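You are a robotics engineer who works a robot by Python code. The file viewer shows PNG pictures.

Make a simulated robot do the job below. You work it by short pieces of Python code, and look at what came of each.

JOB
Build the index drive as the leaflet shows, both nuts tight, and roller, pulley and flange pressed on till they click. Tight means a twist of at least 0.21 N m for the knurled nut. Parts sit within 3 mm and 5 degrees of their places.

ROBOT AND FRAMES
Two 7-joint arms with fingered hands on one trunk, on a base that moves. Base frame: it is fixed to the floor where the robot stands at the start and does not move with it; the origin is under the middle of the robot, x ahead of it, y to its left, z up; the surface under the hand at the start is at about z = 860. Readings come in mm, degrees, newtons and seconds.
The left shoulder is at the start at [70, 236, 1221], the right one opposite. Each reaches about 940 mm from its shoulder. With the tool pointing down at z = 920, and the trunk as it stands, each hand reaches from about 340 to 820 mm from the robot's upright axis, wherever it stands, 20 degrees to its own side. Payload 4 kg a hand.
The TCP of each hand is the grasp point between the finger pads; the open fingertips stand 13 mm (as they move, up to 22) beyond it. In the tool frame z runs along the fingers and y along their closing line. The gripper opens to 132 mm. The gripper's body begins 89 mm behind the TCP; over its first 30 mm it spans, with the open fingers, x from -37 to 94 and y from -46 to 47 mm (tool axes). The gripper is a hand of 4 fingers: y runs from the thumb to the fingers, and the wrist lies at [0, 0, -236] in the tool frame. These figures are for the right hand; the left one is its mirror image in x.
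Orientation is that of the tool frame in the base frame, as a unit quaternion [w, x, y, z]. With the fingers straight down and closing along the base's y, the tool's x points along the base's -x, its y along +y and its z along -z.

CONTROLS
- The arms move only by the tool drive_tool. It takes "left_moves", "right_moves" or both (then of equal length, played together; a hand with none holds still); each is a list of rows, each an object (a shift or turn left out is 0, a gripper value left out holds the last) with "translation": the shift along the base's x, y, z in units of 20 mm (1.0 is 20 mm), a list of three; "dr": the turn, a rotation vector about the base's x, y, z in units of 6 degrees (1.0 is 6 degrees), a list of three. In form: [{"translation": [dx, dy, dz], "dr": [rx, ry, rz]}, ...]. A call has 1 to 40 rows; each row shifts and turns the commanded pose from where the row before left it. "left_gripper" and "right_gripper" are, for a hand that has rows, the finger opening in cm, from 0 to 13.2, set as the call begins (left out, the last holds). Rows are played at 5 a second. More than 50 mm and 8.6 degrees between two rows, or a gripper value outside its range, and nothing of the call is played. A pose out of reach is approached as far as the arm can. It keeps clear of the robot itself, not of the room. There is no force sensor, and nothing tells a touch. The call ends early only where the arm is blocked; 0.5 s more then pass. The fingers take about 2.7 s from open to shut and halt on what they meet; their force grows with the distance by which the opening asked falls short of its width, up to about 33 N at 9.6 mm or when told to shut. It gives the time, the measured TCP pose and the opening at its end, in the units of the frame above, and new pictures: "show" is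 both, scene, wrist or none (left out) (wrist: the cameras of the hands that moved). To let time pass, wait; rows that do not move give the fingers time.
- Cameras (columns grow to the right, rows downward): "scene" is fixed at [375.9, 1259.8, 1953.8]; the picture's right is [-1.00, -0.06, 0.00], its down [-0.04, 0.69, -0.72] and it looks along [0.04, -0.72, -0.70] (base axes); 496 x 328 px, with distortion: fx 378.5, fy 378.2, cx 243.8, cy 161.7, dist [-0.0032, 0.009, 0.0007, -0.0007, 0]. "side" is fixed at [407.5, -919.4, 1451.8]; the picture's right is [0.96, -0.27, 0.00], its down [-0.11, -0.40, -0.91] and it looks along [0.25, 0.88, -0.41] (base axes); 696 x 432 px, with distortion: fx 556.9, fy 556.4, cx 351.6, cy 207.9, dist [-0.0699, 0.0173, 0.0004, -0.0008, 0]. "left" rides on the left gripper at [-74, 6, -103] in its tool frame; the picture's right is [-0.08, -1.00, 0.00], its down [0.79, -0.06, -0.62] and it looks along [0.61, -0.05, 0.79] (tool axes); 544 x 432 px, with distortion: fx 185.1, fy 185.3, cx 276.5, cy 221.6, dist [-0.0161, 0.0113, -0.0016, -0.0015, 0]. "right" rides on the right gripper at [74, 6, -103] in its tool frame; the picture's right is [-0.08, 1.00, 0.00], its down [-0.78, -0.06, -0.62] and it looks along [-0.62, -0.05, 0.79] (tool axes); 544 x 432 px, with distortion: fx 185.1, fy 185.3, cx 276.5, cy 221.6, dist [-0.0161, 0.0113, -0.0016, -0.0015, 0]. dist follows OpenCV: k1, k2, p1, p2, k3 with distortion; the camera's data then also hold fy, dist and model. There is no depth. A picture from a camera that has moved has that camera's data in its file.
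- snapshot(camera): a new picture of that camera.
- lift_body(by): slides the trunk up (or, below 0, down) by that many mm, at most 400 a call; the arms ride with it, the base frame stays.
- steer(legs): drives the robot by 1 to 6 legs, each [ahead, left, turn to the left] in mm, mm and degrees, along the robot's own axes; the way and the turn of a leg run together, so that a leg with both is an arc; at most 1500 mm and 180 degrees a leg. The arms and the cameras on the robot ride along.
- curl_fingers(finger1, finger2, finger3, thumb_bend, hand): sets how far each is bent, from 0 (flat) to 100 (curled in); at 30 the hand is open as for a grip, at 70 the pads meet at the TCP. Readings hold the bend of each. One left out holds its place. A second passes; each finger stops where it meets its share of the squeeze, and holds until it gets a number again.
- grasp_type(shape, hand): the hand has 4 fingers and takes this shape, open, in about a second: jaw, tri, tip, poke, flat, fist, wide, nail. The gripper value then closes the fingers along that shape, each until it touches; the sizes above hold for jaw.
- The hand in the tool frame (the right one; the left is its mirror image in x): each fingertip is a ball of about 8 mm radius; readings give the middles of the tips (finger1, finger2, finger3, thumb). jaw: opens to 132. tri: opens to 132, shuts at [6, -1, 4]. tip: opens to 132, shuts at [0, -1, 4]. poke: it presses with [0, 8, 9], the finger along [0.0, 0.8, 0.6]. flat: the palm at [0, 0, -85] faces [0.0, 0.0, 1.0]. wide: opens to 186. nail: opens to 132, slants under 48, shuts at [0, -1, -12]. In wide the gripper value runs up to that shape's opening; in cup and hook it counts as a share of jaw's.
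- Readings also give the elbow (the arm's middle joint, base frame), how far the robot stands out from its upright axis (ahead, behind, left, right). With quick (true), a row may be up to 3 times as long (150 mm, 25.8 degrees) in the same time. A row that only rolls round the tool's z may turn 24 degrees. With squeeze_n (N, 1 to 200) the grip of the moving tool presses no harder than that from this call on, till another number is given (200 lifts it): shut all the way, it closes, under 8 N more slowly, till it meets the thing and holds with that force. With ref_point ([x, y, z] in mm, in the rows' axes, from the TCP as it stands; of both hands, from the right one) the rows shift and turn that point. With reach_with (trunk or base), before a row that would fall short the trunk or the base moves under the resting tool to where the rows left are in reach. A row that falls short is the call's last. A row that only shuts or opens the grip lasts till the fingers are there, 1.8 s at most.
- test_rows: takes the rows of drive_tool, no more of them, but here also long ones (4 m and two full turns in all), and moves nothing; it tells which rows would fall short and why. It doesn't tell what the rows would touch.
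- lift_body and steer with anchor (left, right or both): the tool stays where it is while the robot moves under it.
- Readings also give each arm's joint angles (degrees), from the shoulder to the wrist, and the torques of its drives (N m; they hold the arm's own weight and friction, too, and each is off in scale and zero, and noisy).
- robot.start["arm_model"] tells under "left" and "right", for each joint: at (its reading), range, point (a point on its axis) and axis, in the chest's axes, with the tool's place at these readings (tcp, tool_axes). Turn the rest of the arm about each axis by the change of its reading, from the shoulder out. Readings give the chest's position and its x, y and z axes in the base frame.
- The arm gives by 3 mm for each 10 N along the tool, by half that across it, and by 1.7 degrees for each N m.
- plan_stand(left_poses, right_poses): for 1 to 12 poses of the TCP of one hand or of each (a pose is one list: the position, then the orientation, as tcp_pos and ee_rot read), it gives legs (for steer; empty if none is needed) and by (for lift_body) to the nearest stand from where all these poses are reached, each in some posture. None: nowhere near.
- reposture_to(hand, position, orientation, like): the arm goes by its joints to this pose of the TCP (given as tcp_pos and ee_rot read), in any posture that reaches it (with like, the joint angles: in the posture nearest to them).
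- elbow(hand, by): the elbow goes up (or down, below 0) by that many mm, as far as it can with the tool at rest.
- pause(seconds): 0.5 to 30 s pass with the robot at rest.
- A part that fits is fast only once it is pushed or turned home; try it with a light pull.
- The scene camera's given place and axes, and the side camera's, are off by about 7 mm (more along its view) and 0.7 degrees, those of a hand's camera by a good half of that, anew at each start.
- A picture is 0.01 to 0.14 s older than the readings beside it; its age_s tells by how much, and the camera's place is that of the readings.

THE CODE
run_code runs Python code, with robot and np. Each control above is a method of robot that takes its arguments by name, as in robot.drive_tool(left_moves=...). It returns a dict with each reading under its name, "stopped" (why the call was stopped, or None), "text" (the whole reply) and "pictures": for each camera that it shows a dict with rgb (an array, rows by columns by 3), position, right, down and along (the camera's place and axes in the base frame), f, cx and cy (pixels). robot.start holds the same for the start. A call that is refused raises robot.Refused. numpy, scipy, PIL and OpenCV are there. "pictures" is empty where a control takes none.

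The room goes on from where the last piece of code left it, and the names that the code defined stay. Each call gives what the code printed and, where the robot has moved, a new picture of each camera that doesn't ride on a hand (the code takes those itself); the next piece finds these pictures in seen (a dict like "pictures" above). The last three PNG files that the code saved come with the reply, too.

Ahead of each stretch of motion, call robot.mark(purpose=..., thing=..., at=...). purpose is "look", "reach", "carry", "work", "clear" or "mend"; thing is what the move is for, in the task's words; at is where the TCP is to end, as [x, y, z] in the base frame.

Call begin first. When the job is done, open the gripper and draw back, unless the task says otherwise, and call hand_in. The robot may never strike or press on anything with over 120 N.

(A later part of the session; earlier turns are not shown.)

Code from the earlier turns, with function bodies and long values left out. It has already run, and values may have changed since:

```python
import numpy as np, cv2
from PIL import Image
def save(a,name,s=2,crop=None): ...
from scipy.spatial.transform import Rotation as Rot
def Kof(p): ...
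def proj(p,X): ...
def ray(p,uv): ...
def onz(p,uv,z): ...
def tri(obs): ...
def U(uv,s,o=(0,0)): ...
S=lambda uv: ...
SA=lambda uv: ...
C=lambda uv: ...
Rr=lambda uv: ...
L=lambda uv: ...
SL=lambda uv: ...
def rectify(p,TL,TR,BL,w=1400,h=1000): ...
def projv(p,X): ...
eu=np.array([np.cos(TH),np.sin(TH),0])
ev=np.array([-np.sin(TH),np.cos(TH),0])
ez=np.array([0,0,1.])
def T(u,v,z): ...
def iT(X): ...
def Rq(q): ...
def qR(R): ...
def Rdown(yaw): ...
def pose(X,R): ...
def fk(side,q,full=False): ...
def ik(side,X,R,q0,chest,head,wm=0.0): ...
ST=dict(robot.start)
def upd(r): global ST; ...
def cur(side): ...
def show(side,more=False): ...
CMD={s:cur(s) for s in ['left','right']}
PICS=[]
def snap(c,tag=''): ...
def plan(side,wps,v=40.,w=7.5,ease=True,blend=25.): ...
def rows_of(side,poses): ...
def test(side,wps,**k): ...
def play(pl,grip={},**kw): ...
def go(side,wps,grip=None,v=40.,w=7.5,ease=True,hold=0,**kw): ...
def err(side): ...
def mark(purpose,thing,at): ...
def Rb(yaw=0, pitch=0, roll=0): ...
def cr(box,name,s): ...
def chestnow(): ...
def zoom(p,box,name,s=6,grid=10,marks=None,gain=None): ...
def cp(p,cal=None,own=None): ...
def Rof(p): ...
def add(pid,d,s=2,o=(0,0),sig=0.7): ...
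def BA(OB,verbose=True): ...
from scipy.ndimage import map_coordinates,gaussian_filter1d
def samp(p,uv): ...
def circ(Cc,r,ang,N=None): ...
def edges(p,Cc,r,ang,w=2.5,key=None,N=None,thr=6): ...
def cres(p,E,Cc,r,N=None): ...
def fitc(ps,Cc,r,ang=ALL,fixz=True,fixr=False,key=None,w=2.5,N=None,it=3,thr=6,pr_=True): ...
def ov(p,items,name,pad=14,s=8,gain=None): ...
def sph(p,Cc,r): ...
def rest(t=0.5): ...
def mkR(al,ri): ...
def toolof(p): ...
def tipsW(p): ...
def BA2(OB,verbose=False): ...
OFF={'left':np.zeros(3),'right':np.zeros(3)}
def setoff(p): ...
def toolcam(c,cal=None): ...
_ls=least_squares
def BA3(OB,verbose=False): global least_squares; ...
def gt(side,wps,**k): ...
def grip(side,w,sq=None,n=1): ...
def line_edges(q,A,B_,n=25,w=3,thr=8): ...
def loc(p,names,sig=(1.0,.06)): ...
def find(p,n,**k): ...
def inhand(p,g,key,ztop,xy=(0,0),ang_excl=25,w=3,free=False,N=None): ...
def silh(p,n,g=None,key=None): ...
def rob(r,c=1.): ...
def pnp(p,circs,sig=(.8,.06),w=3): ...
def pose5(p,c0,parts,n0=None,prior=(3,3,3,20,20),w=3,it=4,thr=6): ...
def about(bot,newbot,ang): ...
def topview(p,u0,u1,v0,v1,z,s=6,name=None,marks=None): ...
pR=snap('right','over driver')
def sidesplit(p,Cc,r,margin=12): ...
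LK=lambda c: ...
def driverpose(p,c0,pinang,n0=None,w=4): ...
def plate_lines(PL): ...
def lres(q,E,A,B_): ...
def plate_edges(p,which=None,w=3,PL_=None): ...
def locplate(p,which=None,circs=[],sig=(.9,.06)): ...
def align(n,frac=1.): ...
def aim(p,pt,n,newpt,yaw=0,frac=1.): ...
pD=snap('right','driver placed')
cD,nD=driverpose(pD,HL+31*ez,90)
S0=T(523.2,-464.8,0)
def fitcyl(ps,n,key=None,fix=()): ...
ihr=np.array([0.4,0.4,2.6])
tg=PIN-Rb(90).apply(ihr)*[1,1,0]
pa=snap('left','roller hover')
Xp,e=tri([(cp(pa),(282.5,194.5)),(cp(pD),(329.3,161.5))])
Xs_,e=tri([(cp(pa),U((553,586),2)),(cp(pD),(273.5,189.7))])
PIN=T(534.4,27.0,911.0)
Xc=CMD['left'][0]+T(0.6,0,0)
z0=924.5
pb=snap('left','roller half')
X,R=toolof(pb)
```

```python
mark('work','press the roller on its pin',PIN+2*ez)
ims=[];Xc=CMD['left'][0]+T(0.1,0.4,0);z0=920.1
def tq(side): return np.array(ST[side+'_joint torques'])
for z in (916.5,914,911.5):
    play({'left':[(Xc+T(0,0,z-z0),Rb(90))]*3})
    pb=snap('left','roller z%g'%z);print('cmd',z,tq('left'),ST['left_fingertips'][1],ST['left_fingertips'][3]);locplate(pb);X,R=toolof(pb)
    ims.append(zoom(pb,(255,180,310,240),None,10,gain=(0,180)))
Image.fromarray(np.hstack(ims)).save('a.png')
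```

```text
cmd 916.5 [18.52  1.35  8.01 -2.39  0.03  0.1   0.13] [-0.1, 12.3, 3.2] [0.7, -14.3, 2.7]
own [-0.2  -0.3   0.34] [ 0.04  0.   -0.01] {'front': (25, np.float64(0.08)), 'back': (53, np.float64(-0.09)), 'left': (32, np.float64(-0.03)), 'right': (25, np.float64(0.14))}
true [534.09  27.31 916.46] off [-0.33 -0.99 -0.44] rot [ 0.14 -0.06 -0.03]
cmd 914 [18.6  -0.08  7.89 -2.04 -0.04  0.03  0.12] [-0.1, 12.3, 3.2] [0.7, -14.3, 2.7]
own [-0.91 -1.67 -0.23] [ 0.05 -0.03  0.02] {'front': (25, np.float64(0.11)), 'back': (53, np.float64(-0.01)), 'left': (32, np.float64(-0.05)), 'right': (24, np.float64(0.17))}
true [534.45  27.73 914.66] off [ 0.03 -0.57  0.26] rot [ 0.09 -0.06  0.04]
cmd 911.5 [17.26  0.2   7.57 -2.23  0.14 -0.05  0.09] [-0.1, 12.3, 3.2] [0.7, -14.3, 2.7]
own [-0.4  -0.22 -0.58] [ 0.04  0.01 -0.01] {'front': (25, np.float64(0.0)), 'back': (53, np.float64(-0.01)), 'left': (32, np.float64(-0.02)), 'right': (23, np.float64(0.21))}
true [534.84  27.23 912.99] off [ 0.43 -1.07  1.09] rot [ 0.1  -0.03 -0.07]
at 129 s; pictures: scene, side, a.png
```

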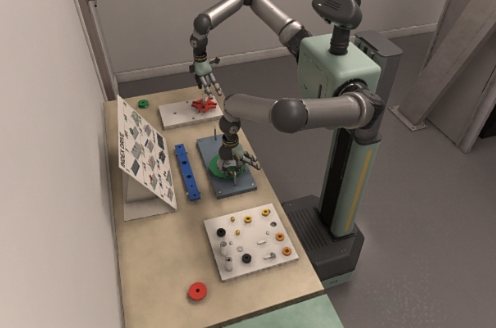

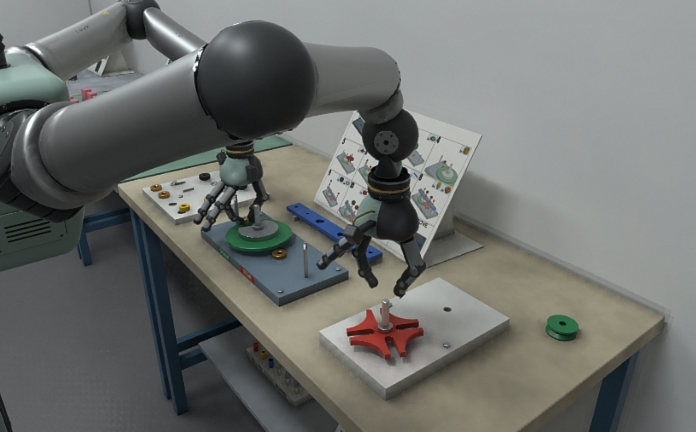

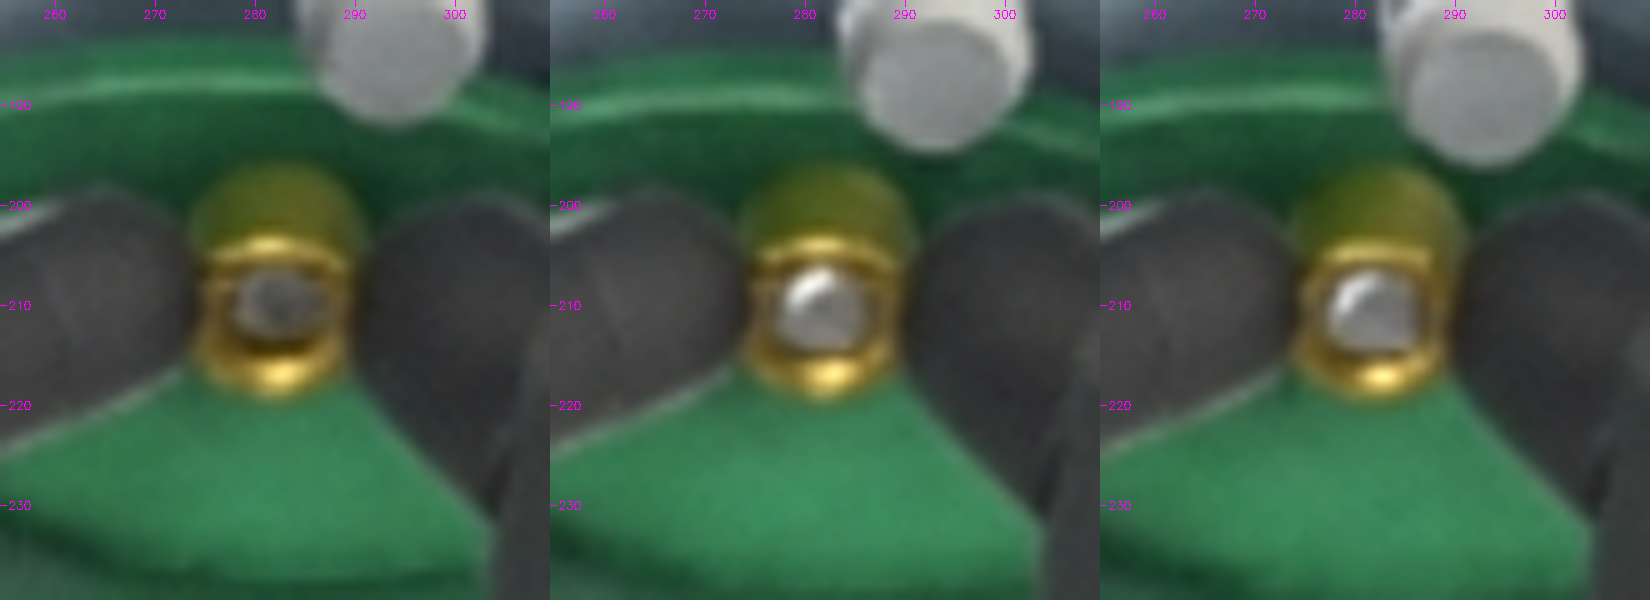

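```python
mark('work','light pull on the roller',PIN+6*ez)
play({'left':[(Xc+T(0,0,z-z0),Rb(90)) for z in (915,917.5,917.5,917.5)]})
pc=snap('left','roller pull');print(tq('left'));locplate(pc)
for q in (pb,pc): driverpose(q,cD,90)
Image.fromarray(np.hstack([zoom(q,(255,175,310,245),None,12,gain=(0,180)) for q in (pb,pc)])).save('a.png')
```

```text
[18.71  0.79  7.56 -2.56 -0.1   0.02  0.09]
own [-0.11 -0.97  0.61] [ 0.04  0.03 -0.03] {'front': (25, np.float64(0.1)), 'back': (54, np.float64(-0.17)), 'left': (32, np.float64(-0.07)), 'right': (28, np.float64(0.25))}
true [534.73  28.   917.86] off [ 0.32 -0.3  -0.04] rot [ 0.04 -0.01 -0.1 ]
pose [533.62 -32.54 911.09] normal [0.   0.02 1.  ] tilt 1.2 tool [59.78  1.15  1.8 ] [78, 64] med 0.10 sd [0.06 0.17 0.11 0.11 0.08]
pose [533.55 -32.77 910.78] normal [-0.    0.01  1.  ] tilt 0.4 tool [60.78  1.08  7.03] [77, 67] med 0.10 sd [0.06 0.17 0.12 0.11 0.08]
at 130 s; pictures: scene, side, a.png
```

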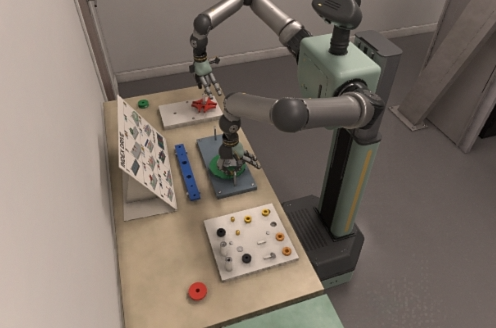

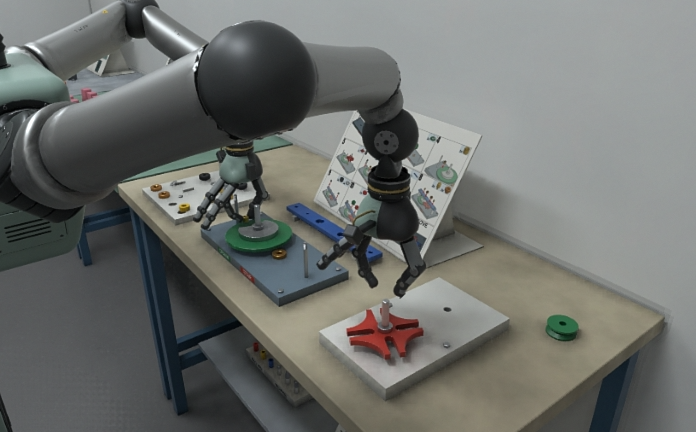

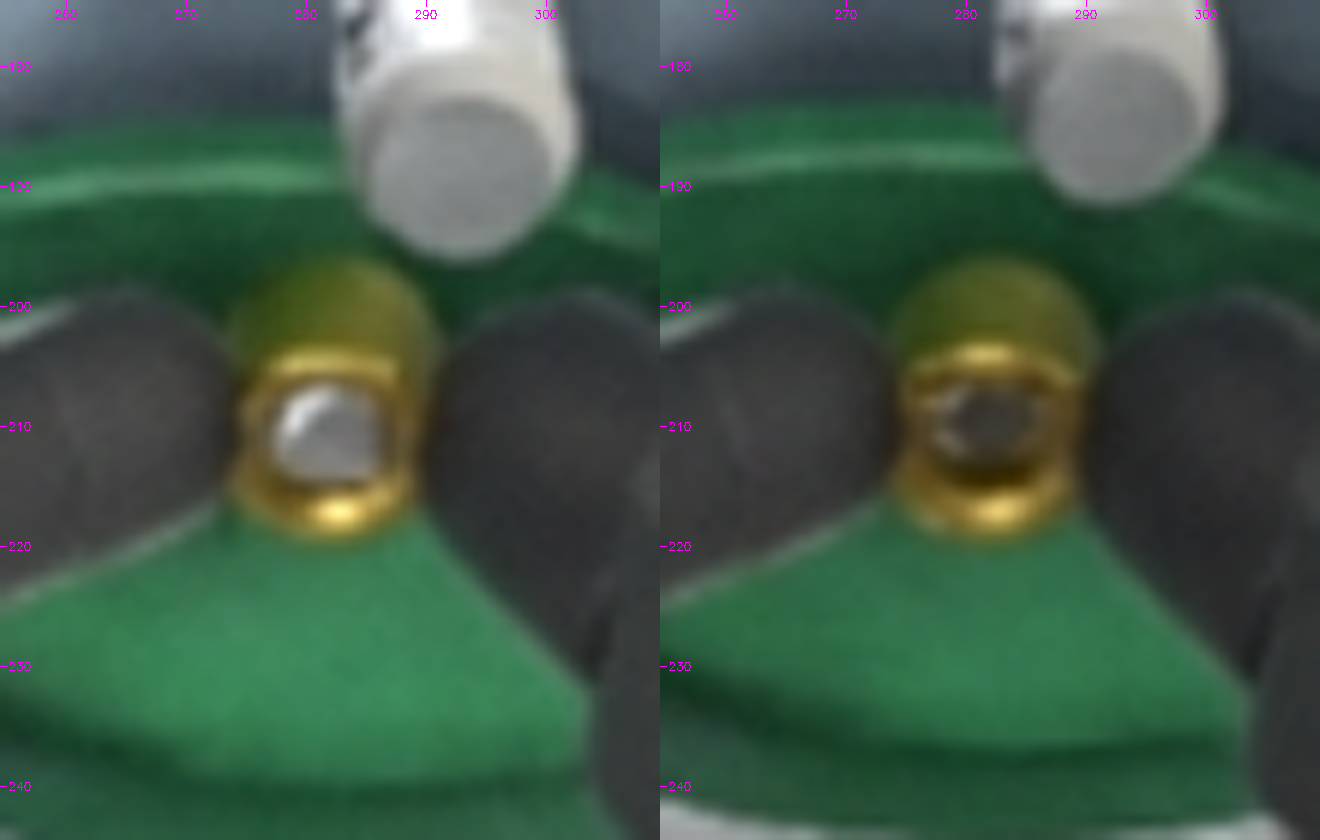

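```python
mark('work','press the roller on its pin',PIN+2*ez)
upd(robot.curl_fingers(finger2=63,thumb_bend=62,hand='left'));show('left',True)
pa=snap('left','roller dropped')
play({'left':[(Xc+T(-0.2,-0.3,918.5-z0),Rb(90))]},squeeze_n=12)
upd(robot.curl_fingers(finger2=78,thumb_bend=78,hand='left'));show('left',True)
pb=snap('left','roller regrip');locplate(pb)
Image.fromarray(np.hstack([zoom(q,(255,175,310,245),None,12,gain=(0,180)) for q in (pa,pb)])).save('a.png')
```

```text
left uvz [534.74  29.52 918.2 ] rot [89.95  0.09  0.06] w 113.2 q [113.0, 20.6, -118.0, 108.0, -65.1, 14.4, -5.1] t 131.0
  tips [[-21.8, 102.5, -12.7], [0.6, 18.7, 4.3], [23.6, 103.7, -13.8], [0.4, -22.9, 3.5]] bend [2.0, 63.0, 0.0, 62.0] tq [18.53, 0.57, 7.7, -2.46, -0.06, 0.02, 0.09]
left uvz [535.24  29.43 919.8 ] rot [89.95 -0.06  0.09] w 96.6 q [113.1, 20.6, -117.9, 108.0, -65.1, 14.5, -5.0] t 132.8
  tips [[-22.8, 104.0, -12.7], [-0.3, 12.7, 3.2], [23.6, 103.7, -13.8], [-0.6, -4.0, 0.8]] bend [0.0, 69.0, 0.0, 72.0] tq [17.7, 0.29, 7.29, -1.8, -0.01, 0.25, 0.04]
own [-0.15 -1.5   0.55] [0.03 0.   0.  ] {'front': (25, np.float64(0.1)), 'back': (55, np.float64(-0.09)), 'left': (32, np.float64(-0.06)), 'right': (28, np.float64(0.15))}
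true [534.86  28.09 919.22] off [0.64 0.08 0.32] rot [0.1  0.02 0.01]
at 133 s; pictures: scene, side, a.png
```

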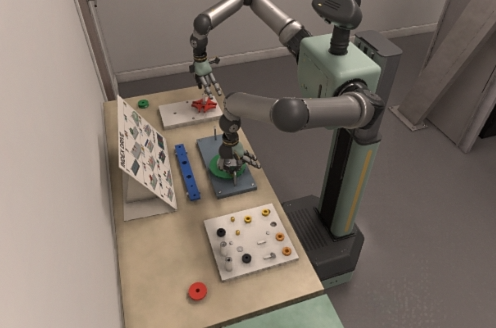

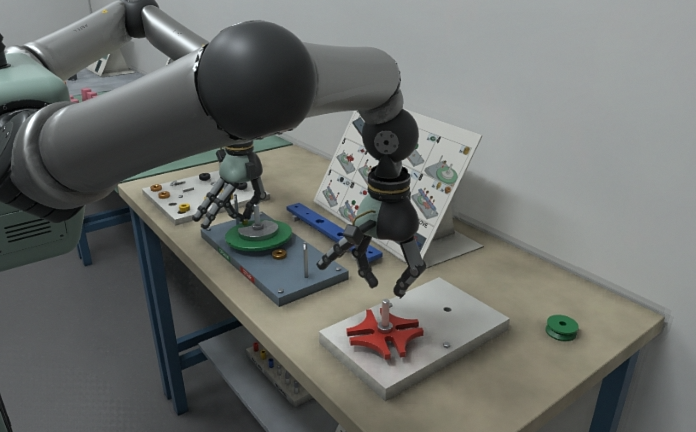

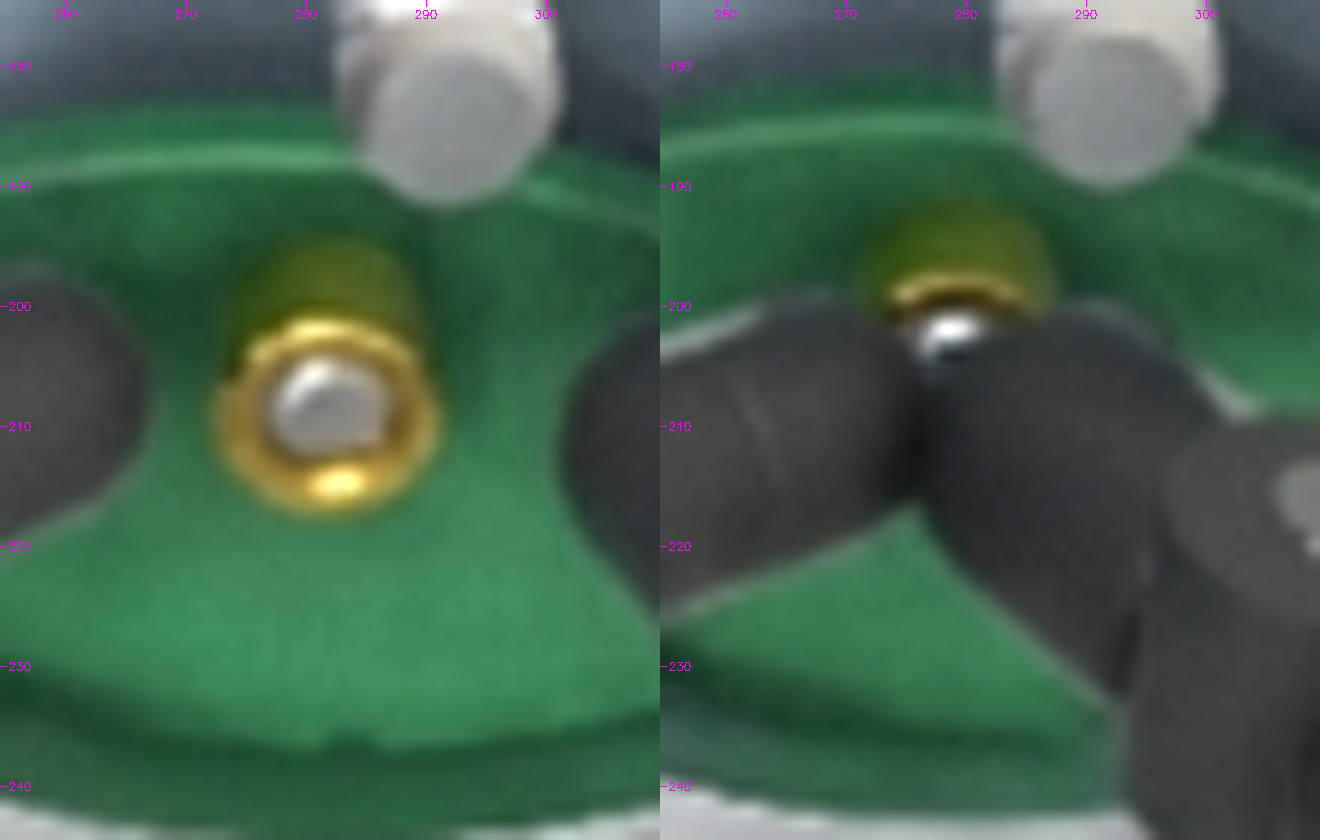

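```python
Xp_=CMD['left'][0].copy();ims=[]
for dz in (5,10):
    play({'left':[(Xp_+T(0,0,-dz+2),Rb(90))]+[(Xp_+T(0,0,-dz),Rb(90))]*3})
    pb=snap('left','roller press%g'%dz);print('dz',dz,tq('left'),ST['left_fingertips'][1],ST['left_fingertips'][3]);locplate(pb);driverpose(pb,cD,90,w=6)
    ims.append(zoom(pb,(245,170,320,245),None,10,gain=(0,180)))
Image.fromarray(np.hstack(ims)).save('a.png')
zoom(robot.snapshot(camera='side')['pictures']['side'],(200,180,310,275),'b.png',9)
```

```text
dz 5 [15.02 -1.02  7.71 -1.22  1.5   0.17  0.04] [-0.3, 13.5, 2.9] [-0.2, -2.9, -0.7]
own [-1.32 -1.22  0.03] [ 0.02 -0.01 -0.01] {'front': (25, np.float64(0.05)), 'back': (52, np.float64(-0.06)), 'left': (32, np.float64(-0.06)), 'right': (29, np.float64(0.09))}
true [534.97  29.7  915.97] off [0.75 1.7  2.07] rot [ 0.28 -0.09  0.04]
pose [533.52 -29.96 911.88] normal [-0.01  0.1   0.99] tilt 6.0 tool [59.68  1.49  3.79] [70, 67] med 0.10 sd [0.08 0.26 0.14 0.12 0.11]
dz 10 [14.16 -2.7   8.97 -0.85  2.69  0.31  0.12] [-0.3, 13.5, 2.9] [-0.2, -2.9, -0.7]
own [-0.16 -0.51  0.03] [0.01 0.   0.01] {'front': (23, np.float64(-0.01)), 'back': (48, np.float64(-0.01)), 'left': (32, np.float64(0.0)), 'right': (27, np.float64(0.07))}
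true [534.42  31.7  912.07] off [0.2  3.69 3.17] rot [ 0.44 -0.07  0.11]
pose [533.44 -27.49 912.31] normal [-0.01  0.18  0.98] tilt 10.3 tool [59.18  1.09 -0.69] [73, 60] med 0.09 sd [0.07 0.21 0.12 0.12 0.11]
at 135 s; pictures: scene, side, a.png, b.png
```

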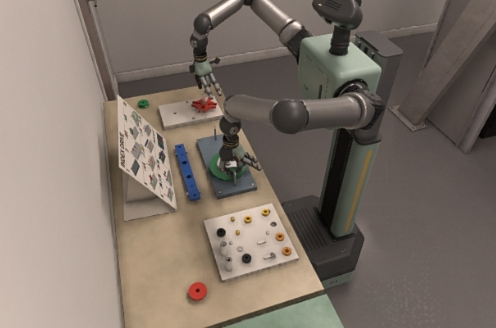

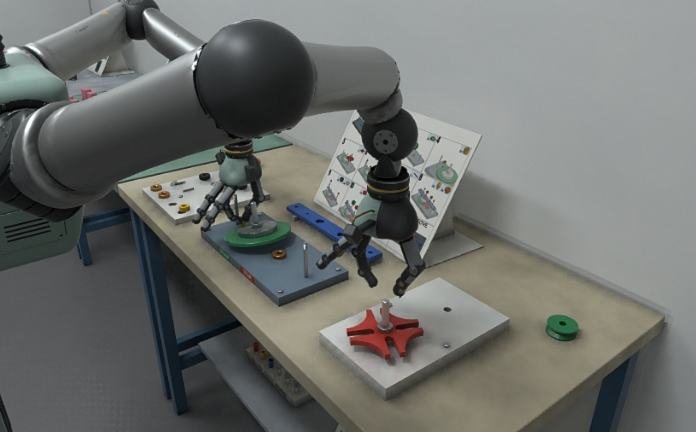

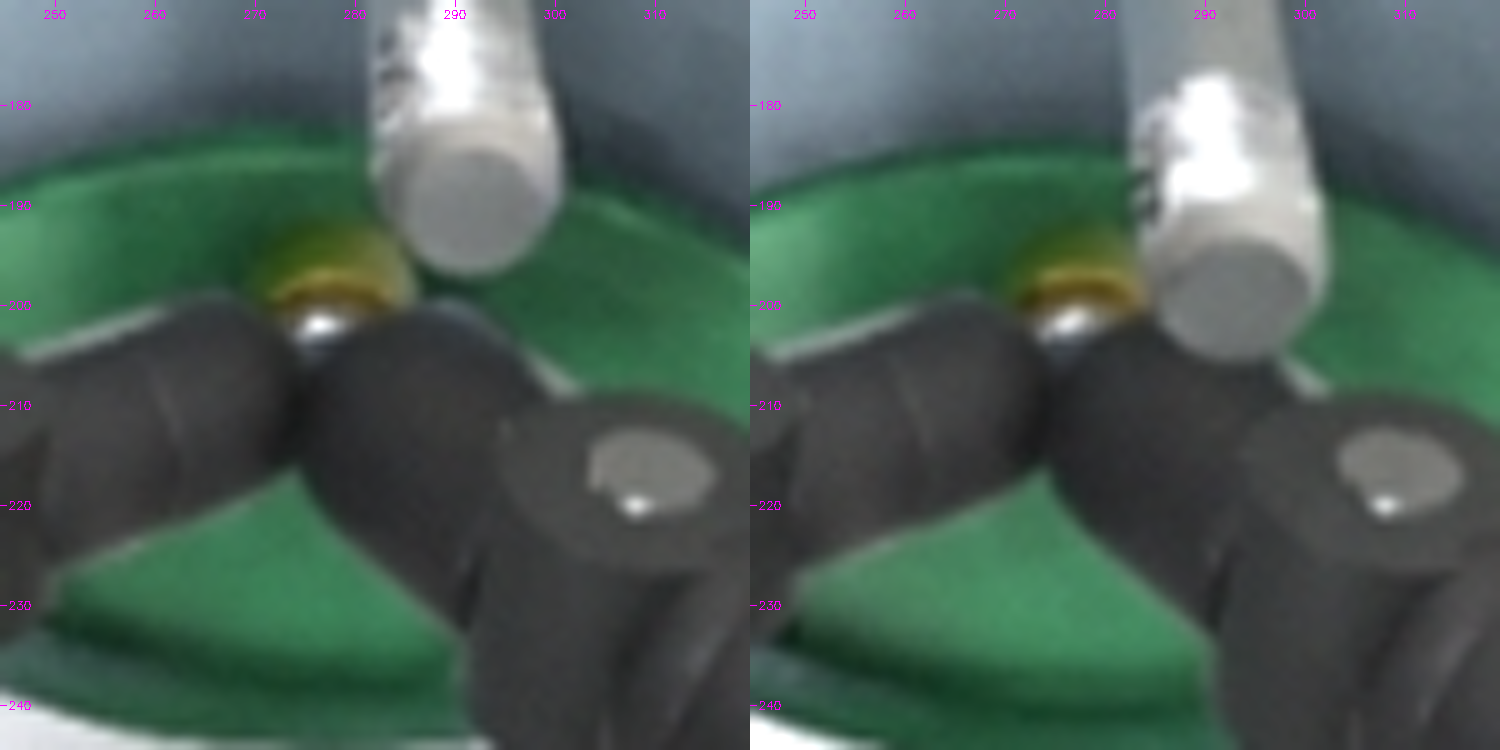

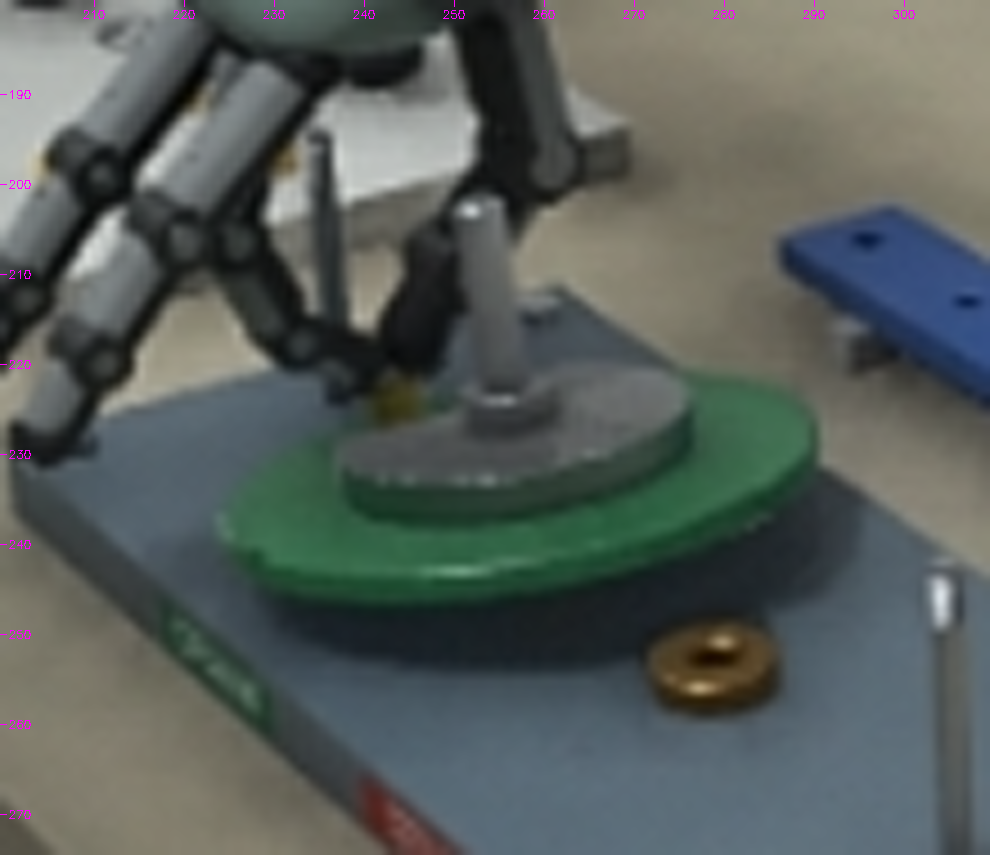

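```python
ims=[]
for dz,dv in ((14,3.0),(18,3.5)):
    play({'left':[(Xp_+T(0,dv,-dz+1.5),Rb(90))]+[(Xp_+T(0,dv,-dz),Rb(90))]*3})
    pb=snap('left','roller press%g'%dz);print('dz',dz,tq('left'),ST['left_fingertips'][1],ST['left_fingertips'][3]);locplate(pb)
    c,n=driverpose(pb,T(533.4,-27,912.3),90,n0=T(-.01,.19,.98),w=4)
    ims.append(zoom(pb,(245,170,320,245),None,10,gain=(0,180)))
Image.fromarray(np.hstack(ims)).save('a.png')
zoom(robot.snapshot(camera='side')['pictures']['side'],(200,180,310,275),'b.png',9)
```

```text
dz 14 [12.56 -0.79  6.21 -0.88  1.57  0.    0.07] [-0.3, 13.5, 2.9] [-0.2, -2.9, -0.7]
own [ 0.64 -0.98 -1.33] [0.03 0.01 0.01] {'front': (23, np.float64(-0.02)), 'back': (46, np.float64(0.03)), 'left': (32, np.float64(-0.06)), 'right': (29, np.float64(0.2))}
true [534.59  32.39 911.04] off [0.37 1.38 6.14] rot [ 0.25  0.04 -0.02]
pose [533.49 -26.8  912.61] normal [-0.01  0.2   0.98] tilt 11.8 tool [59.18  1.08 -1.83] [72, 61] med 0.09 sd [0.07 0.22 0.12 0.11 0.1 ]
dz 18 [ 9.42 -2.69  3.76 -0.52  1.79 -0.01  0.13] [0.3, 14.4, 2.0] [0.2, -2.3, -0.6]
own [-0.87 -0.33  0.16] [ 0.04 -0.01  0.01] {'front': (23, np.float64(0.01)), 'back': (46, np.float64(-0.02)), 'left': (32, np.float64(-0.03)), 'right': (28, np.float64(0.2))}
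true [535.21  32.42 910.25] off [1.   0.91 9.35] rot [ 0.09 -0.09 -0.03]
pose [533.43 -26.64 912.55] normal [-0.01  0.2   0.98] tilt 12.0 tool [59.05  1.75 -2.39] [73, 62] med 0.09 sd [0.07 0.22 0.12 0.11 0.11]
at 137 s; pictures: scene, side, a.png, b.png
```

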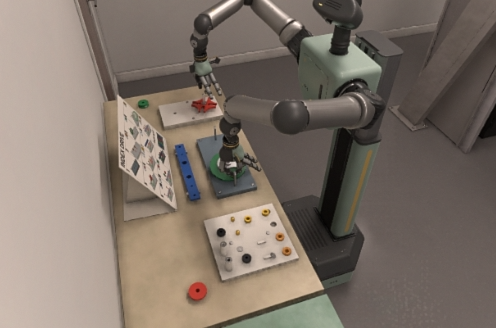

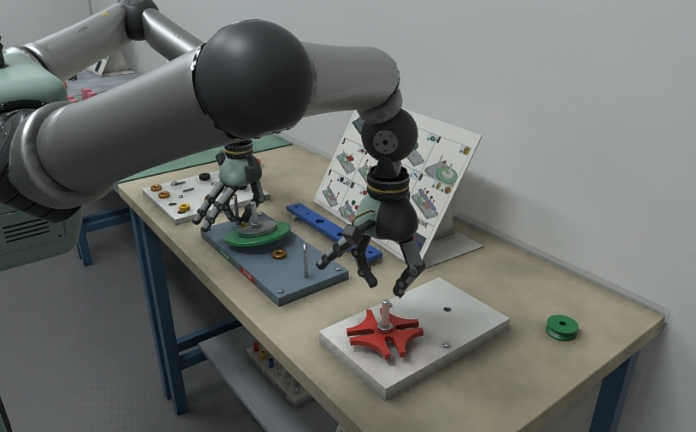

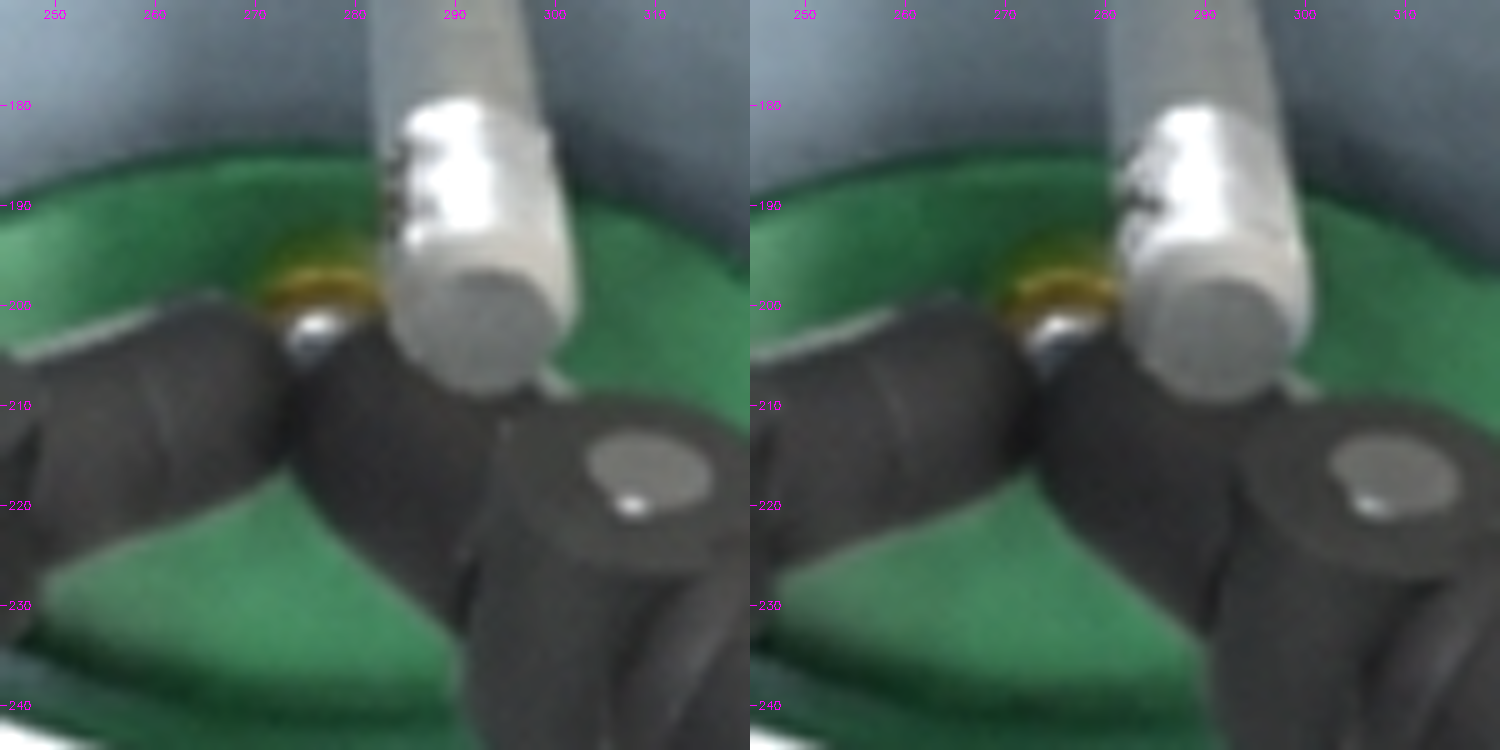

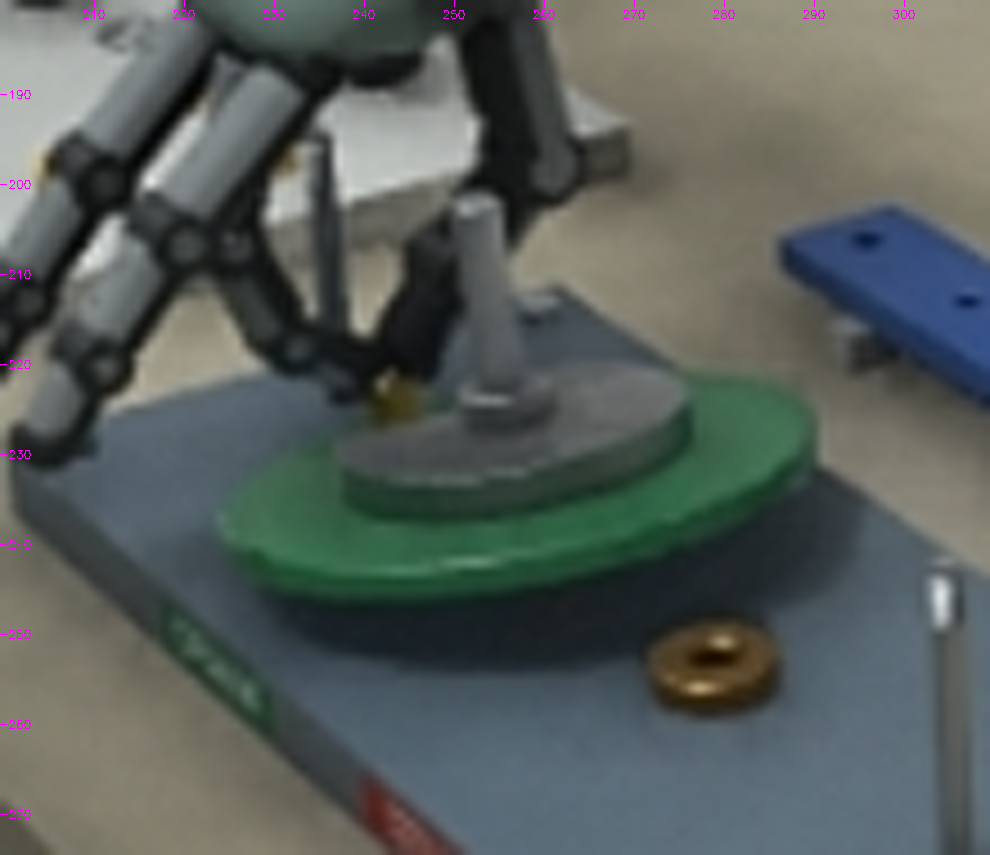

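```python
play({'left':[(Xp_+T(0,dv,-dz),Rb(90)) for dz,dv in ((12,3.5),(7,3),(3,1.5),(0,0),(-3,-0.3),(-3,-0.3))]})
upd(robot.curl_fingers(finger2=63,thumb_bend=62,hand='left'));show('left',True)
pa=snap('left','roller pressed');locplate(pa);c,n=driverpose(pa,cD,90,w=8)
pdrop=[q for q in PICS if q['tag']=='roller dropped'][0]
Image.fromarray(np.hstack([zoom(q,(255,175,310,245),None,14,gain=(0,180)) for q in (pdrop,pa)])).save('a.png')
```

```text
left uvz [534.51  27.57 922.8 ] rot [89.95 -0.06  0.09] w 113.7 q [113.9, 20.3, -118.2, 108.1, -64.7, 15.1, -4.7] t 139.2
  tips [[-23.6, 103.1, -13.6], [0.6, 20.0, 4.4], [23.6, 103.7, -13.8], [-0.5, -23.1, 3.1]] bend [1.0, 63.0, 0.0, 62.0] tq [18.36, 0.75, 8.12, -2.08, -0.07, 0.0, 0.05]
own [-0.09 -0.16  0.18] [ 0.01 -0.   -0.  ] {'front': (32, np.float64(0.07)), 'back': (54, np.float64(-0.08)), 'left': (32, np.float64(-0.0)), 'right': (29, np.float64(0.08))}
true [534.77  27.11 922.56] off [ 0.55 -0.59  0.66] rot [ 0.17  0.01 -0.05]
pose [533.71 -32.58 910.89] normal [0. 0. 1.] tilt 0.2 tool [59.72  1.   11.5 ] [76, 74] med 0.10 sd [0.07 0.21 0.13 0.12 0.08]
at 139 s; pictures: scene, side, a.png
```

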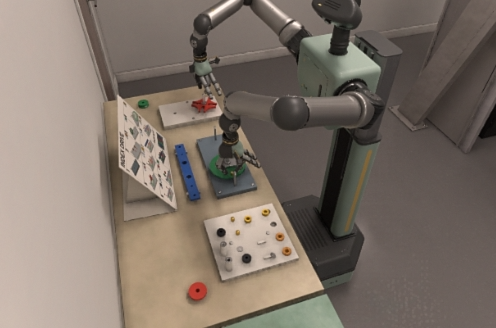

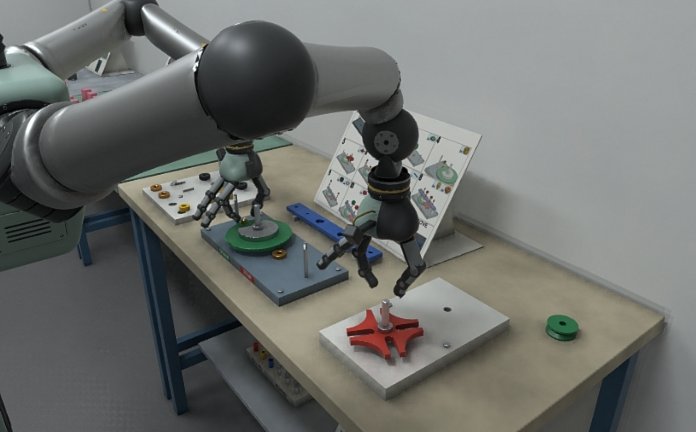

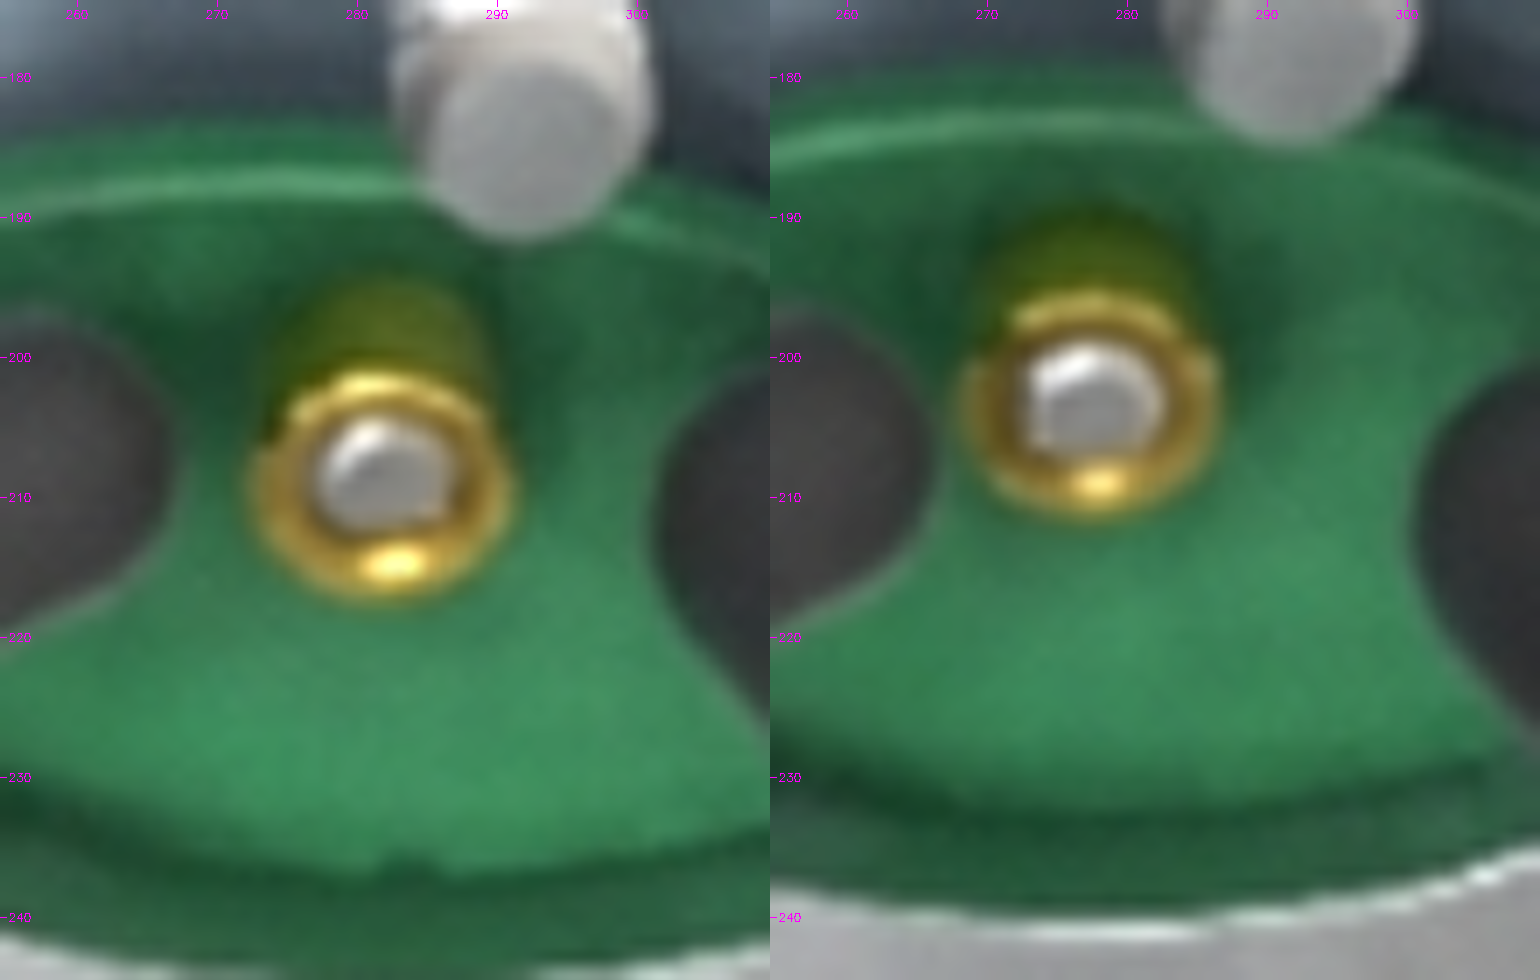

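```python
RP=onz(cp(pa),(277.6,203.6),910.6);print(iT(RP))
mark('work','light pull on the roller',RP+4*ez)
tg=RP-Rb(90).apply([0.2,0.2,0]);tg[2]=913.6
gt('left',[(tg,None)],v=5,hold=1,squeeze_n=8)
upd(robot.curl_fingers(finger2=75,thumb_bend=75,hand='left'));show('left',True)
pb=snap('left','roller grip3');locplate(pb);driverpose(pb,cD,90)
Xc=CMD['left'][0]+T(533.8-iT(RP)[0],0,0)
play({'left':[(Xc+T(0,0,z),Rb(90)) for z in (0.5,2.5,4,4,4)]})
pc=snap('left','roller pull2');locplate(pc);driverpose(pc,cD,90,w=6)
Image.fromarray(np.hstack([zoom(q,(255,175,310,245),None,12,gain=(0,180)) for q in (pb,pc)])).save('a.png')
```

```text
[530.84  27.44 910.6 ]
left uvz [531.09  28.7  913.  ] rot [89.95  0.09  0.06] w 107.1 q [112.9, 20.4, -118.5, 108.8, -64.3, 13.8, -4.2] t 141.6
  tips [[-23.6, 103.1, -13.6], [-0.4, 12.8, 2.4], [23.6, 103.7, -13.8], [0.2, -15.6, 3.3]] bend [1.0, 68.0, 0.0, 66.0] tq [18.49, 0.4, 7.59, -2.14, -0.01, -0.05, 0.09]
own [-0.21  0.67  0.22] [ 0.04 -0.    0.02] {'front': (24, np.float64(0.02)), 'back': (53, np.float64(-0.08)), 'left': (32, np.float64(-0.0)), 'right': (22, np.float64(0.13))}
true [530.45  27.31 913.08] off [-0.04 -0.92  0.15] rot [ 0.11 -0.08 -0.02]
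pose [533.76 -32.6  910.7 ] normal [0.   0.01 1.  ] tilt 0.8 tool [59.92 -3.33  2.27] [78, 69] med 0.10 sd [0.06 0.19 0.12 0.11 0.08]
own [-0.11 -1.13  0.97] [ 0.03  0.02 -0.02] {'front': (25, np.float64(0.12)), 'back': (53, np.float64(-0.1)), 'left': (32, np.float64(-0.05)), 'right': (25, np.float64(0.14))}
true [533.37  28.12 916.45] off [-0.08 -0.11 -0.49] rot [ 0.1  -0.07 -0.04]
pose [533.84 -32.16 910.81] normal [-0.  0.  1.] tilt 0.3 tool [60.3  -0.51  5.54] [78, 68] med 0.10 sd [0.06 0.17 0.13 0.12 0.08]
at 143 s; pictures: scene, side, a.png
```

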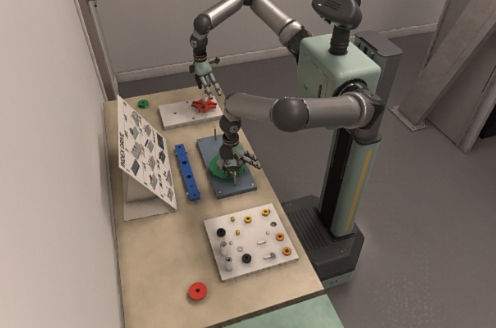

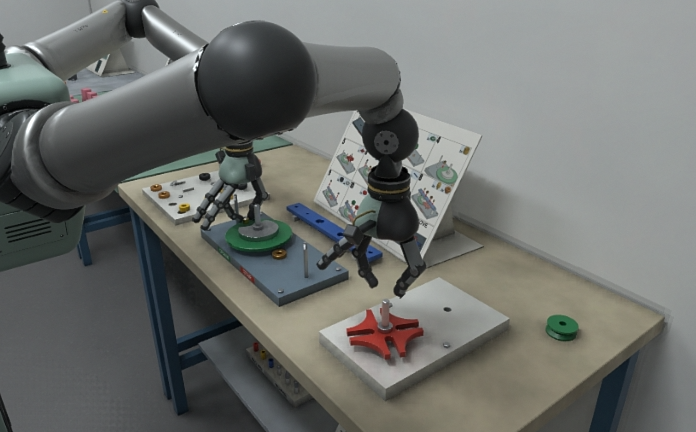

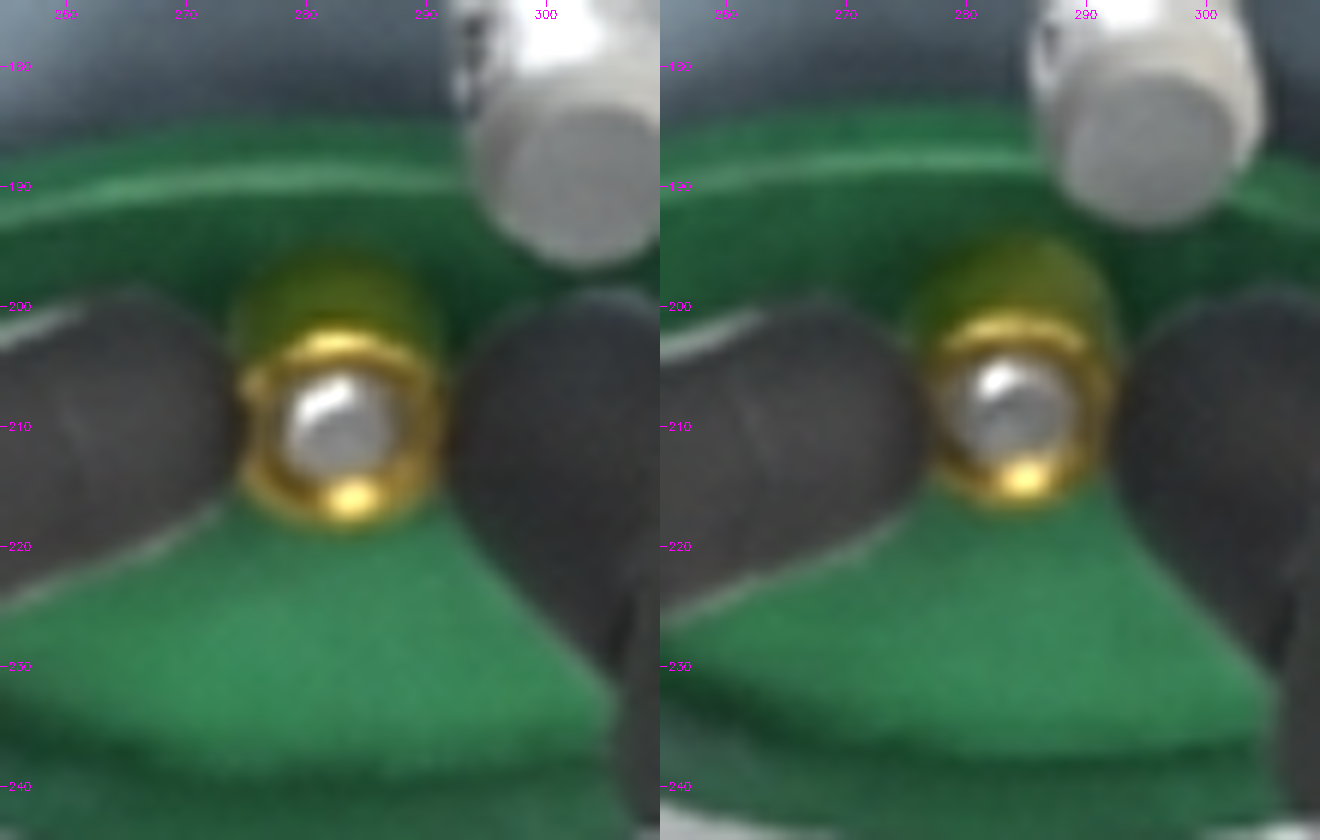

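```python
mark('clear','roller',T(534,28,990))
grip('left',30)
mark('reach','first spacer sleeve',T(657,346,920))
go('left',[(T(534,28,985),None),(T(570,130,995),None),(T(655,335,990),None),(T(657,346,962),None)],hold=1)
show('left',True)
rest();pS=snap('right','over star2');setoff(pS)
# star outline model: four concave arcs and four slots
def star_pts(c,ang,n=None,ra=44.,da=85.,sw=7.5):
    n=ez if n is None else n;a=eu-n*(eu@n);a/=np.linalg.norm(a);b=np.cross(n,a);P_=[];N_=[];K_=[]
    for k in range(4):
        t=np.radians(ang+90*k);s1=np.cos(t)*a+np.sin(t)*b;s2=np.cross(n,s1)
        for sg in(1,-1):
            for r in np.arange(30,58,3.): P_.append(c+s1*r+sg*sw*s2);N_.append(-sg*s2);K_.append(0)
        t=np.radians(ang+90*k+45);s1=np.cos(t)*a+np.sin(t)*b;s2=np.cross(n,s1)
        for ph in np.radians(np.arange(-36,37,4.)):
            d=-np.cos(ph)*s1+np.sin(ph)*s2;P_.append(c+da*s1+ra*d);N_.append(-d);K_.append(1)
    return np.array(P_),np.array(N_),np.array(K_)
SG=dict(ra=44.,sw=7.5)
def starpose(ps,c0,ang0,n0=None,w=4,geom=False,prior=(5,5,5,10,10,20)):
    n0=ez if n0 is None else n0;x=np.r_[np.zeros(6),SG['ra'],SG['sw']]
    def un(x): return c0+T(*x[:3]),ang0+x[5],Rot.from_rotvec(np.radians(x[3]*eu+x[4]*ev)).apply(n0),x[6],85.,x[7]
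    for it in range(4):
        Pp,Nn,K_=star_pts(*un(x));D=[]
        for p in ps:
            q=cp(p);vis=((q['position']-Pp)*Nn).sum(1)<3
            uv=projv(q,Pp);tt=projv(q,Pp+.1*np.cross(un(x)[2],Nn))-uv;tt/=np.linalg.norm(tt,axis=1)[:,None];nn=np.c_[tt[:,1],-tt[:,0]];nn*=np.sign(((projv(q,Pp+.1*Nn)-uv)*nn).sum(1))[:,None]
            ww=w if it==0 else 1.8;s=np.arange(-ww,ww+.01,.1);pr_=samp(q,uv[:,None]+s[None,:,None]*nn[:,None])
            g=(gaussian_filter1d(pr_,4,axis=1,order=1,mode='nearest')*10)@np.array([-1,1,0.]);k=g.argmax(1)
            ok=vis&(k>1)&(k<len(s)-2)&(g.max(1)>12)&(pr_[:,0,0]>1.8*pr_[:,0,1])&(pr_[:,-1].sum(1)>100)&(uv[:,1]>3)
            D.append((q,ok,(uv+s[k][:,None]*nn)[ok],nn[ok]))
        def f(x):
            Pp=star_pts(*un(x))[0];return np.concatenate([rob(((projv(q,Pp[ok])-E)*nn).sum(1)/.3) for q,ok,E,nn in D]+[x[:6]/prior,(x[6:]-[SG['ra'],SG['sw']])*(.1 if geom else 100)])
        s_=_ls(f,x);x=s_.x
    c,ang,n,ra,_,sw=un(x);print('star',iT(c),'ang %.2f'%ang,'n',iT(n),'ra,sw',x[6:],[d[1].sum() for d in D],'med %.2f'%(.3*np.median(np.abs(s_.fun))),'sd',np.sqrt(np.diag(np.linalg.inv(s_.jac.T@s_.jac)))[:6])
    if geom: SG.update(ra=ra,sw=sw)
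    return c,ang,n
cS,aS,nS=starpose([pS,PICS[7],pR],S0+904*ez,-24.7,geom=True,prior=(5,5,5,.3,.3,20))
cS,aS,nS=starpose([pS],cS,aS,prior=(5,5,.3,.3,.3,20))
topview(pS,450,600,-540,-390,cS[2],7,'a.png',marks=[(star_pts(cS,aS,nS,SG['ra'],85,SG['sw'])[0],(0,255,0))])
```

```text
left uvz [655.86 346.26 959.7 ] rot [89.95  0.   -0.  ] w 29.6 q [119.4, 40.1, -136.2, 75.1, -70.0, 27.8, -59.4] t 148.0
  tips [[-23.3, 101.5, -11.7], [-0.2, 23.4, 4.9], [22.8, 102.8, -13.4], [0.5, -23.7, 4.4]] bend [2.0, 61.0, 1.0, 61.0] tq [19.76, -4.71, 7.14, -3.34, -0.01, -0.13, 0.14]
true [ 523.48 -463.2   992.19] off [-0.72 -0.9   0.69] rot [ 0.02 -0.15 -0.26]
star [ 523.56 -464.98  905.86] ang -24.97 n [ 0. -0.  1.] ra,sw [43.9   7.42] [np.int64(88), np.int64(64), np.int64(39)] med 0.12 sd [0.04 0.05 0.14 0.16 0.15 0.04]
star [ 523.61 -465.18  905.96] ang -25.03 n [0. 0. 1.] ra,sw [43.9   7.43] [np.int64(88)] med 0.02 sd [0.1  0.05 0.21 0.24 0.19 0.07]
at 149 s; pictures: scene, side, a.png
```

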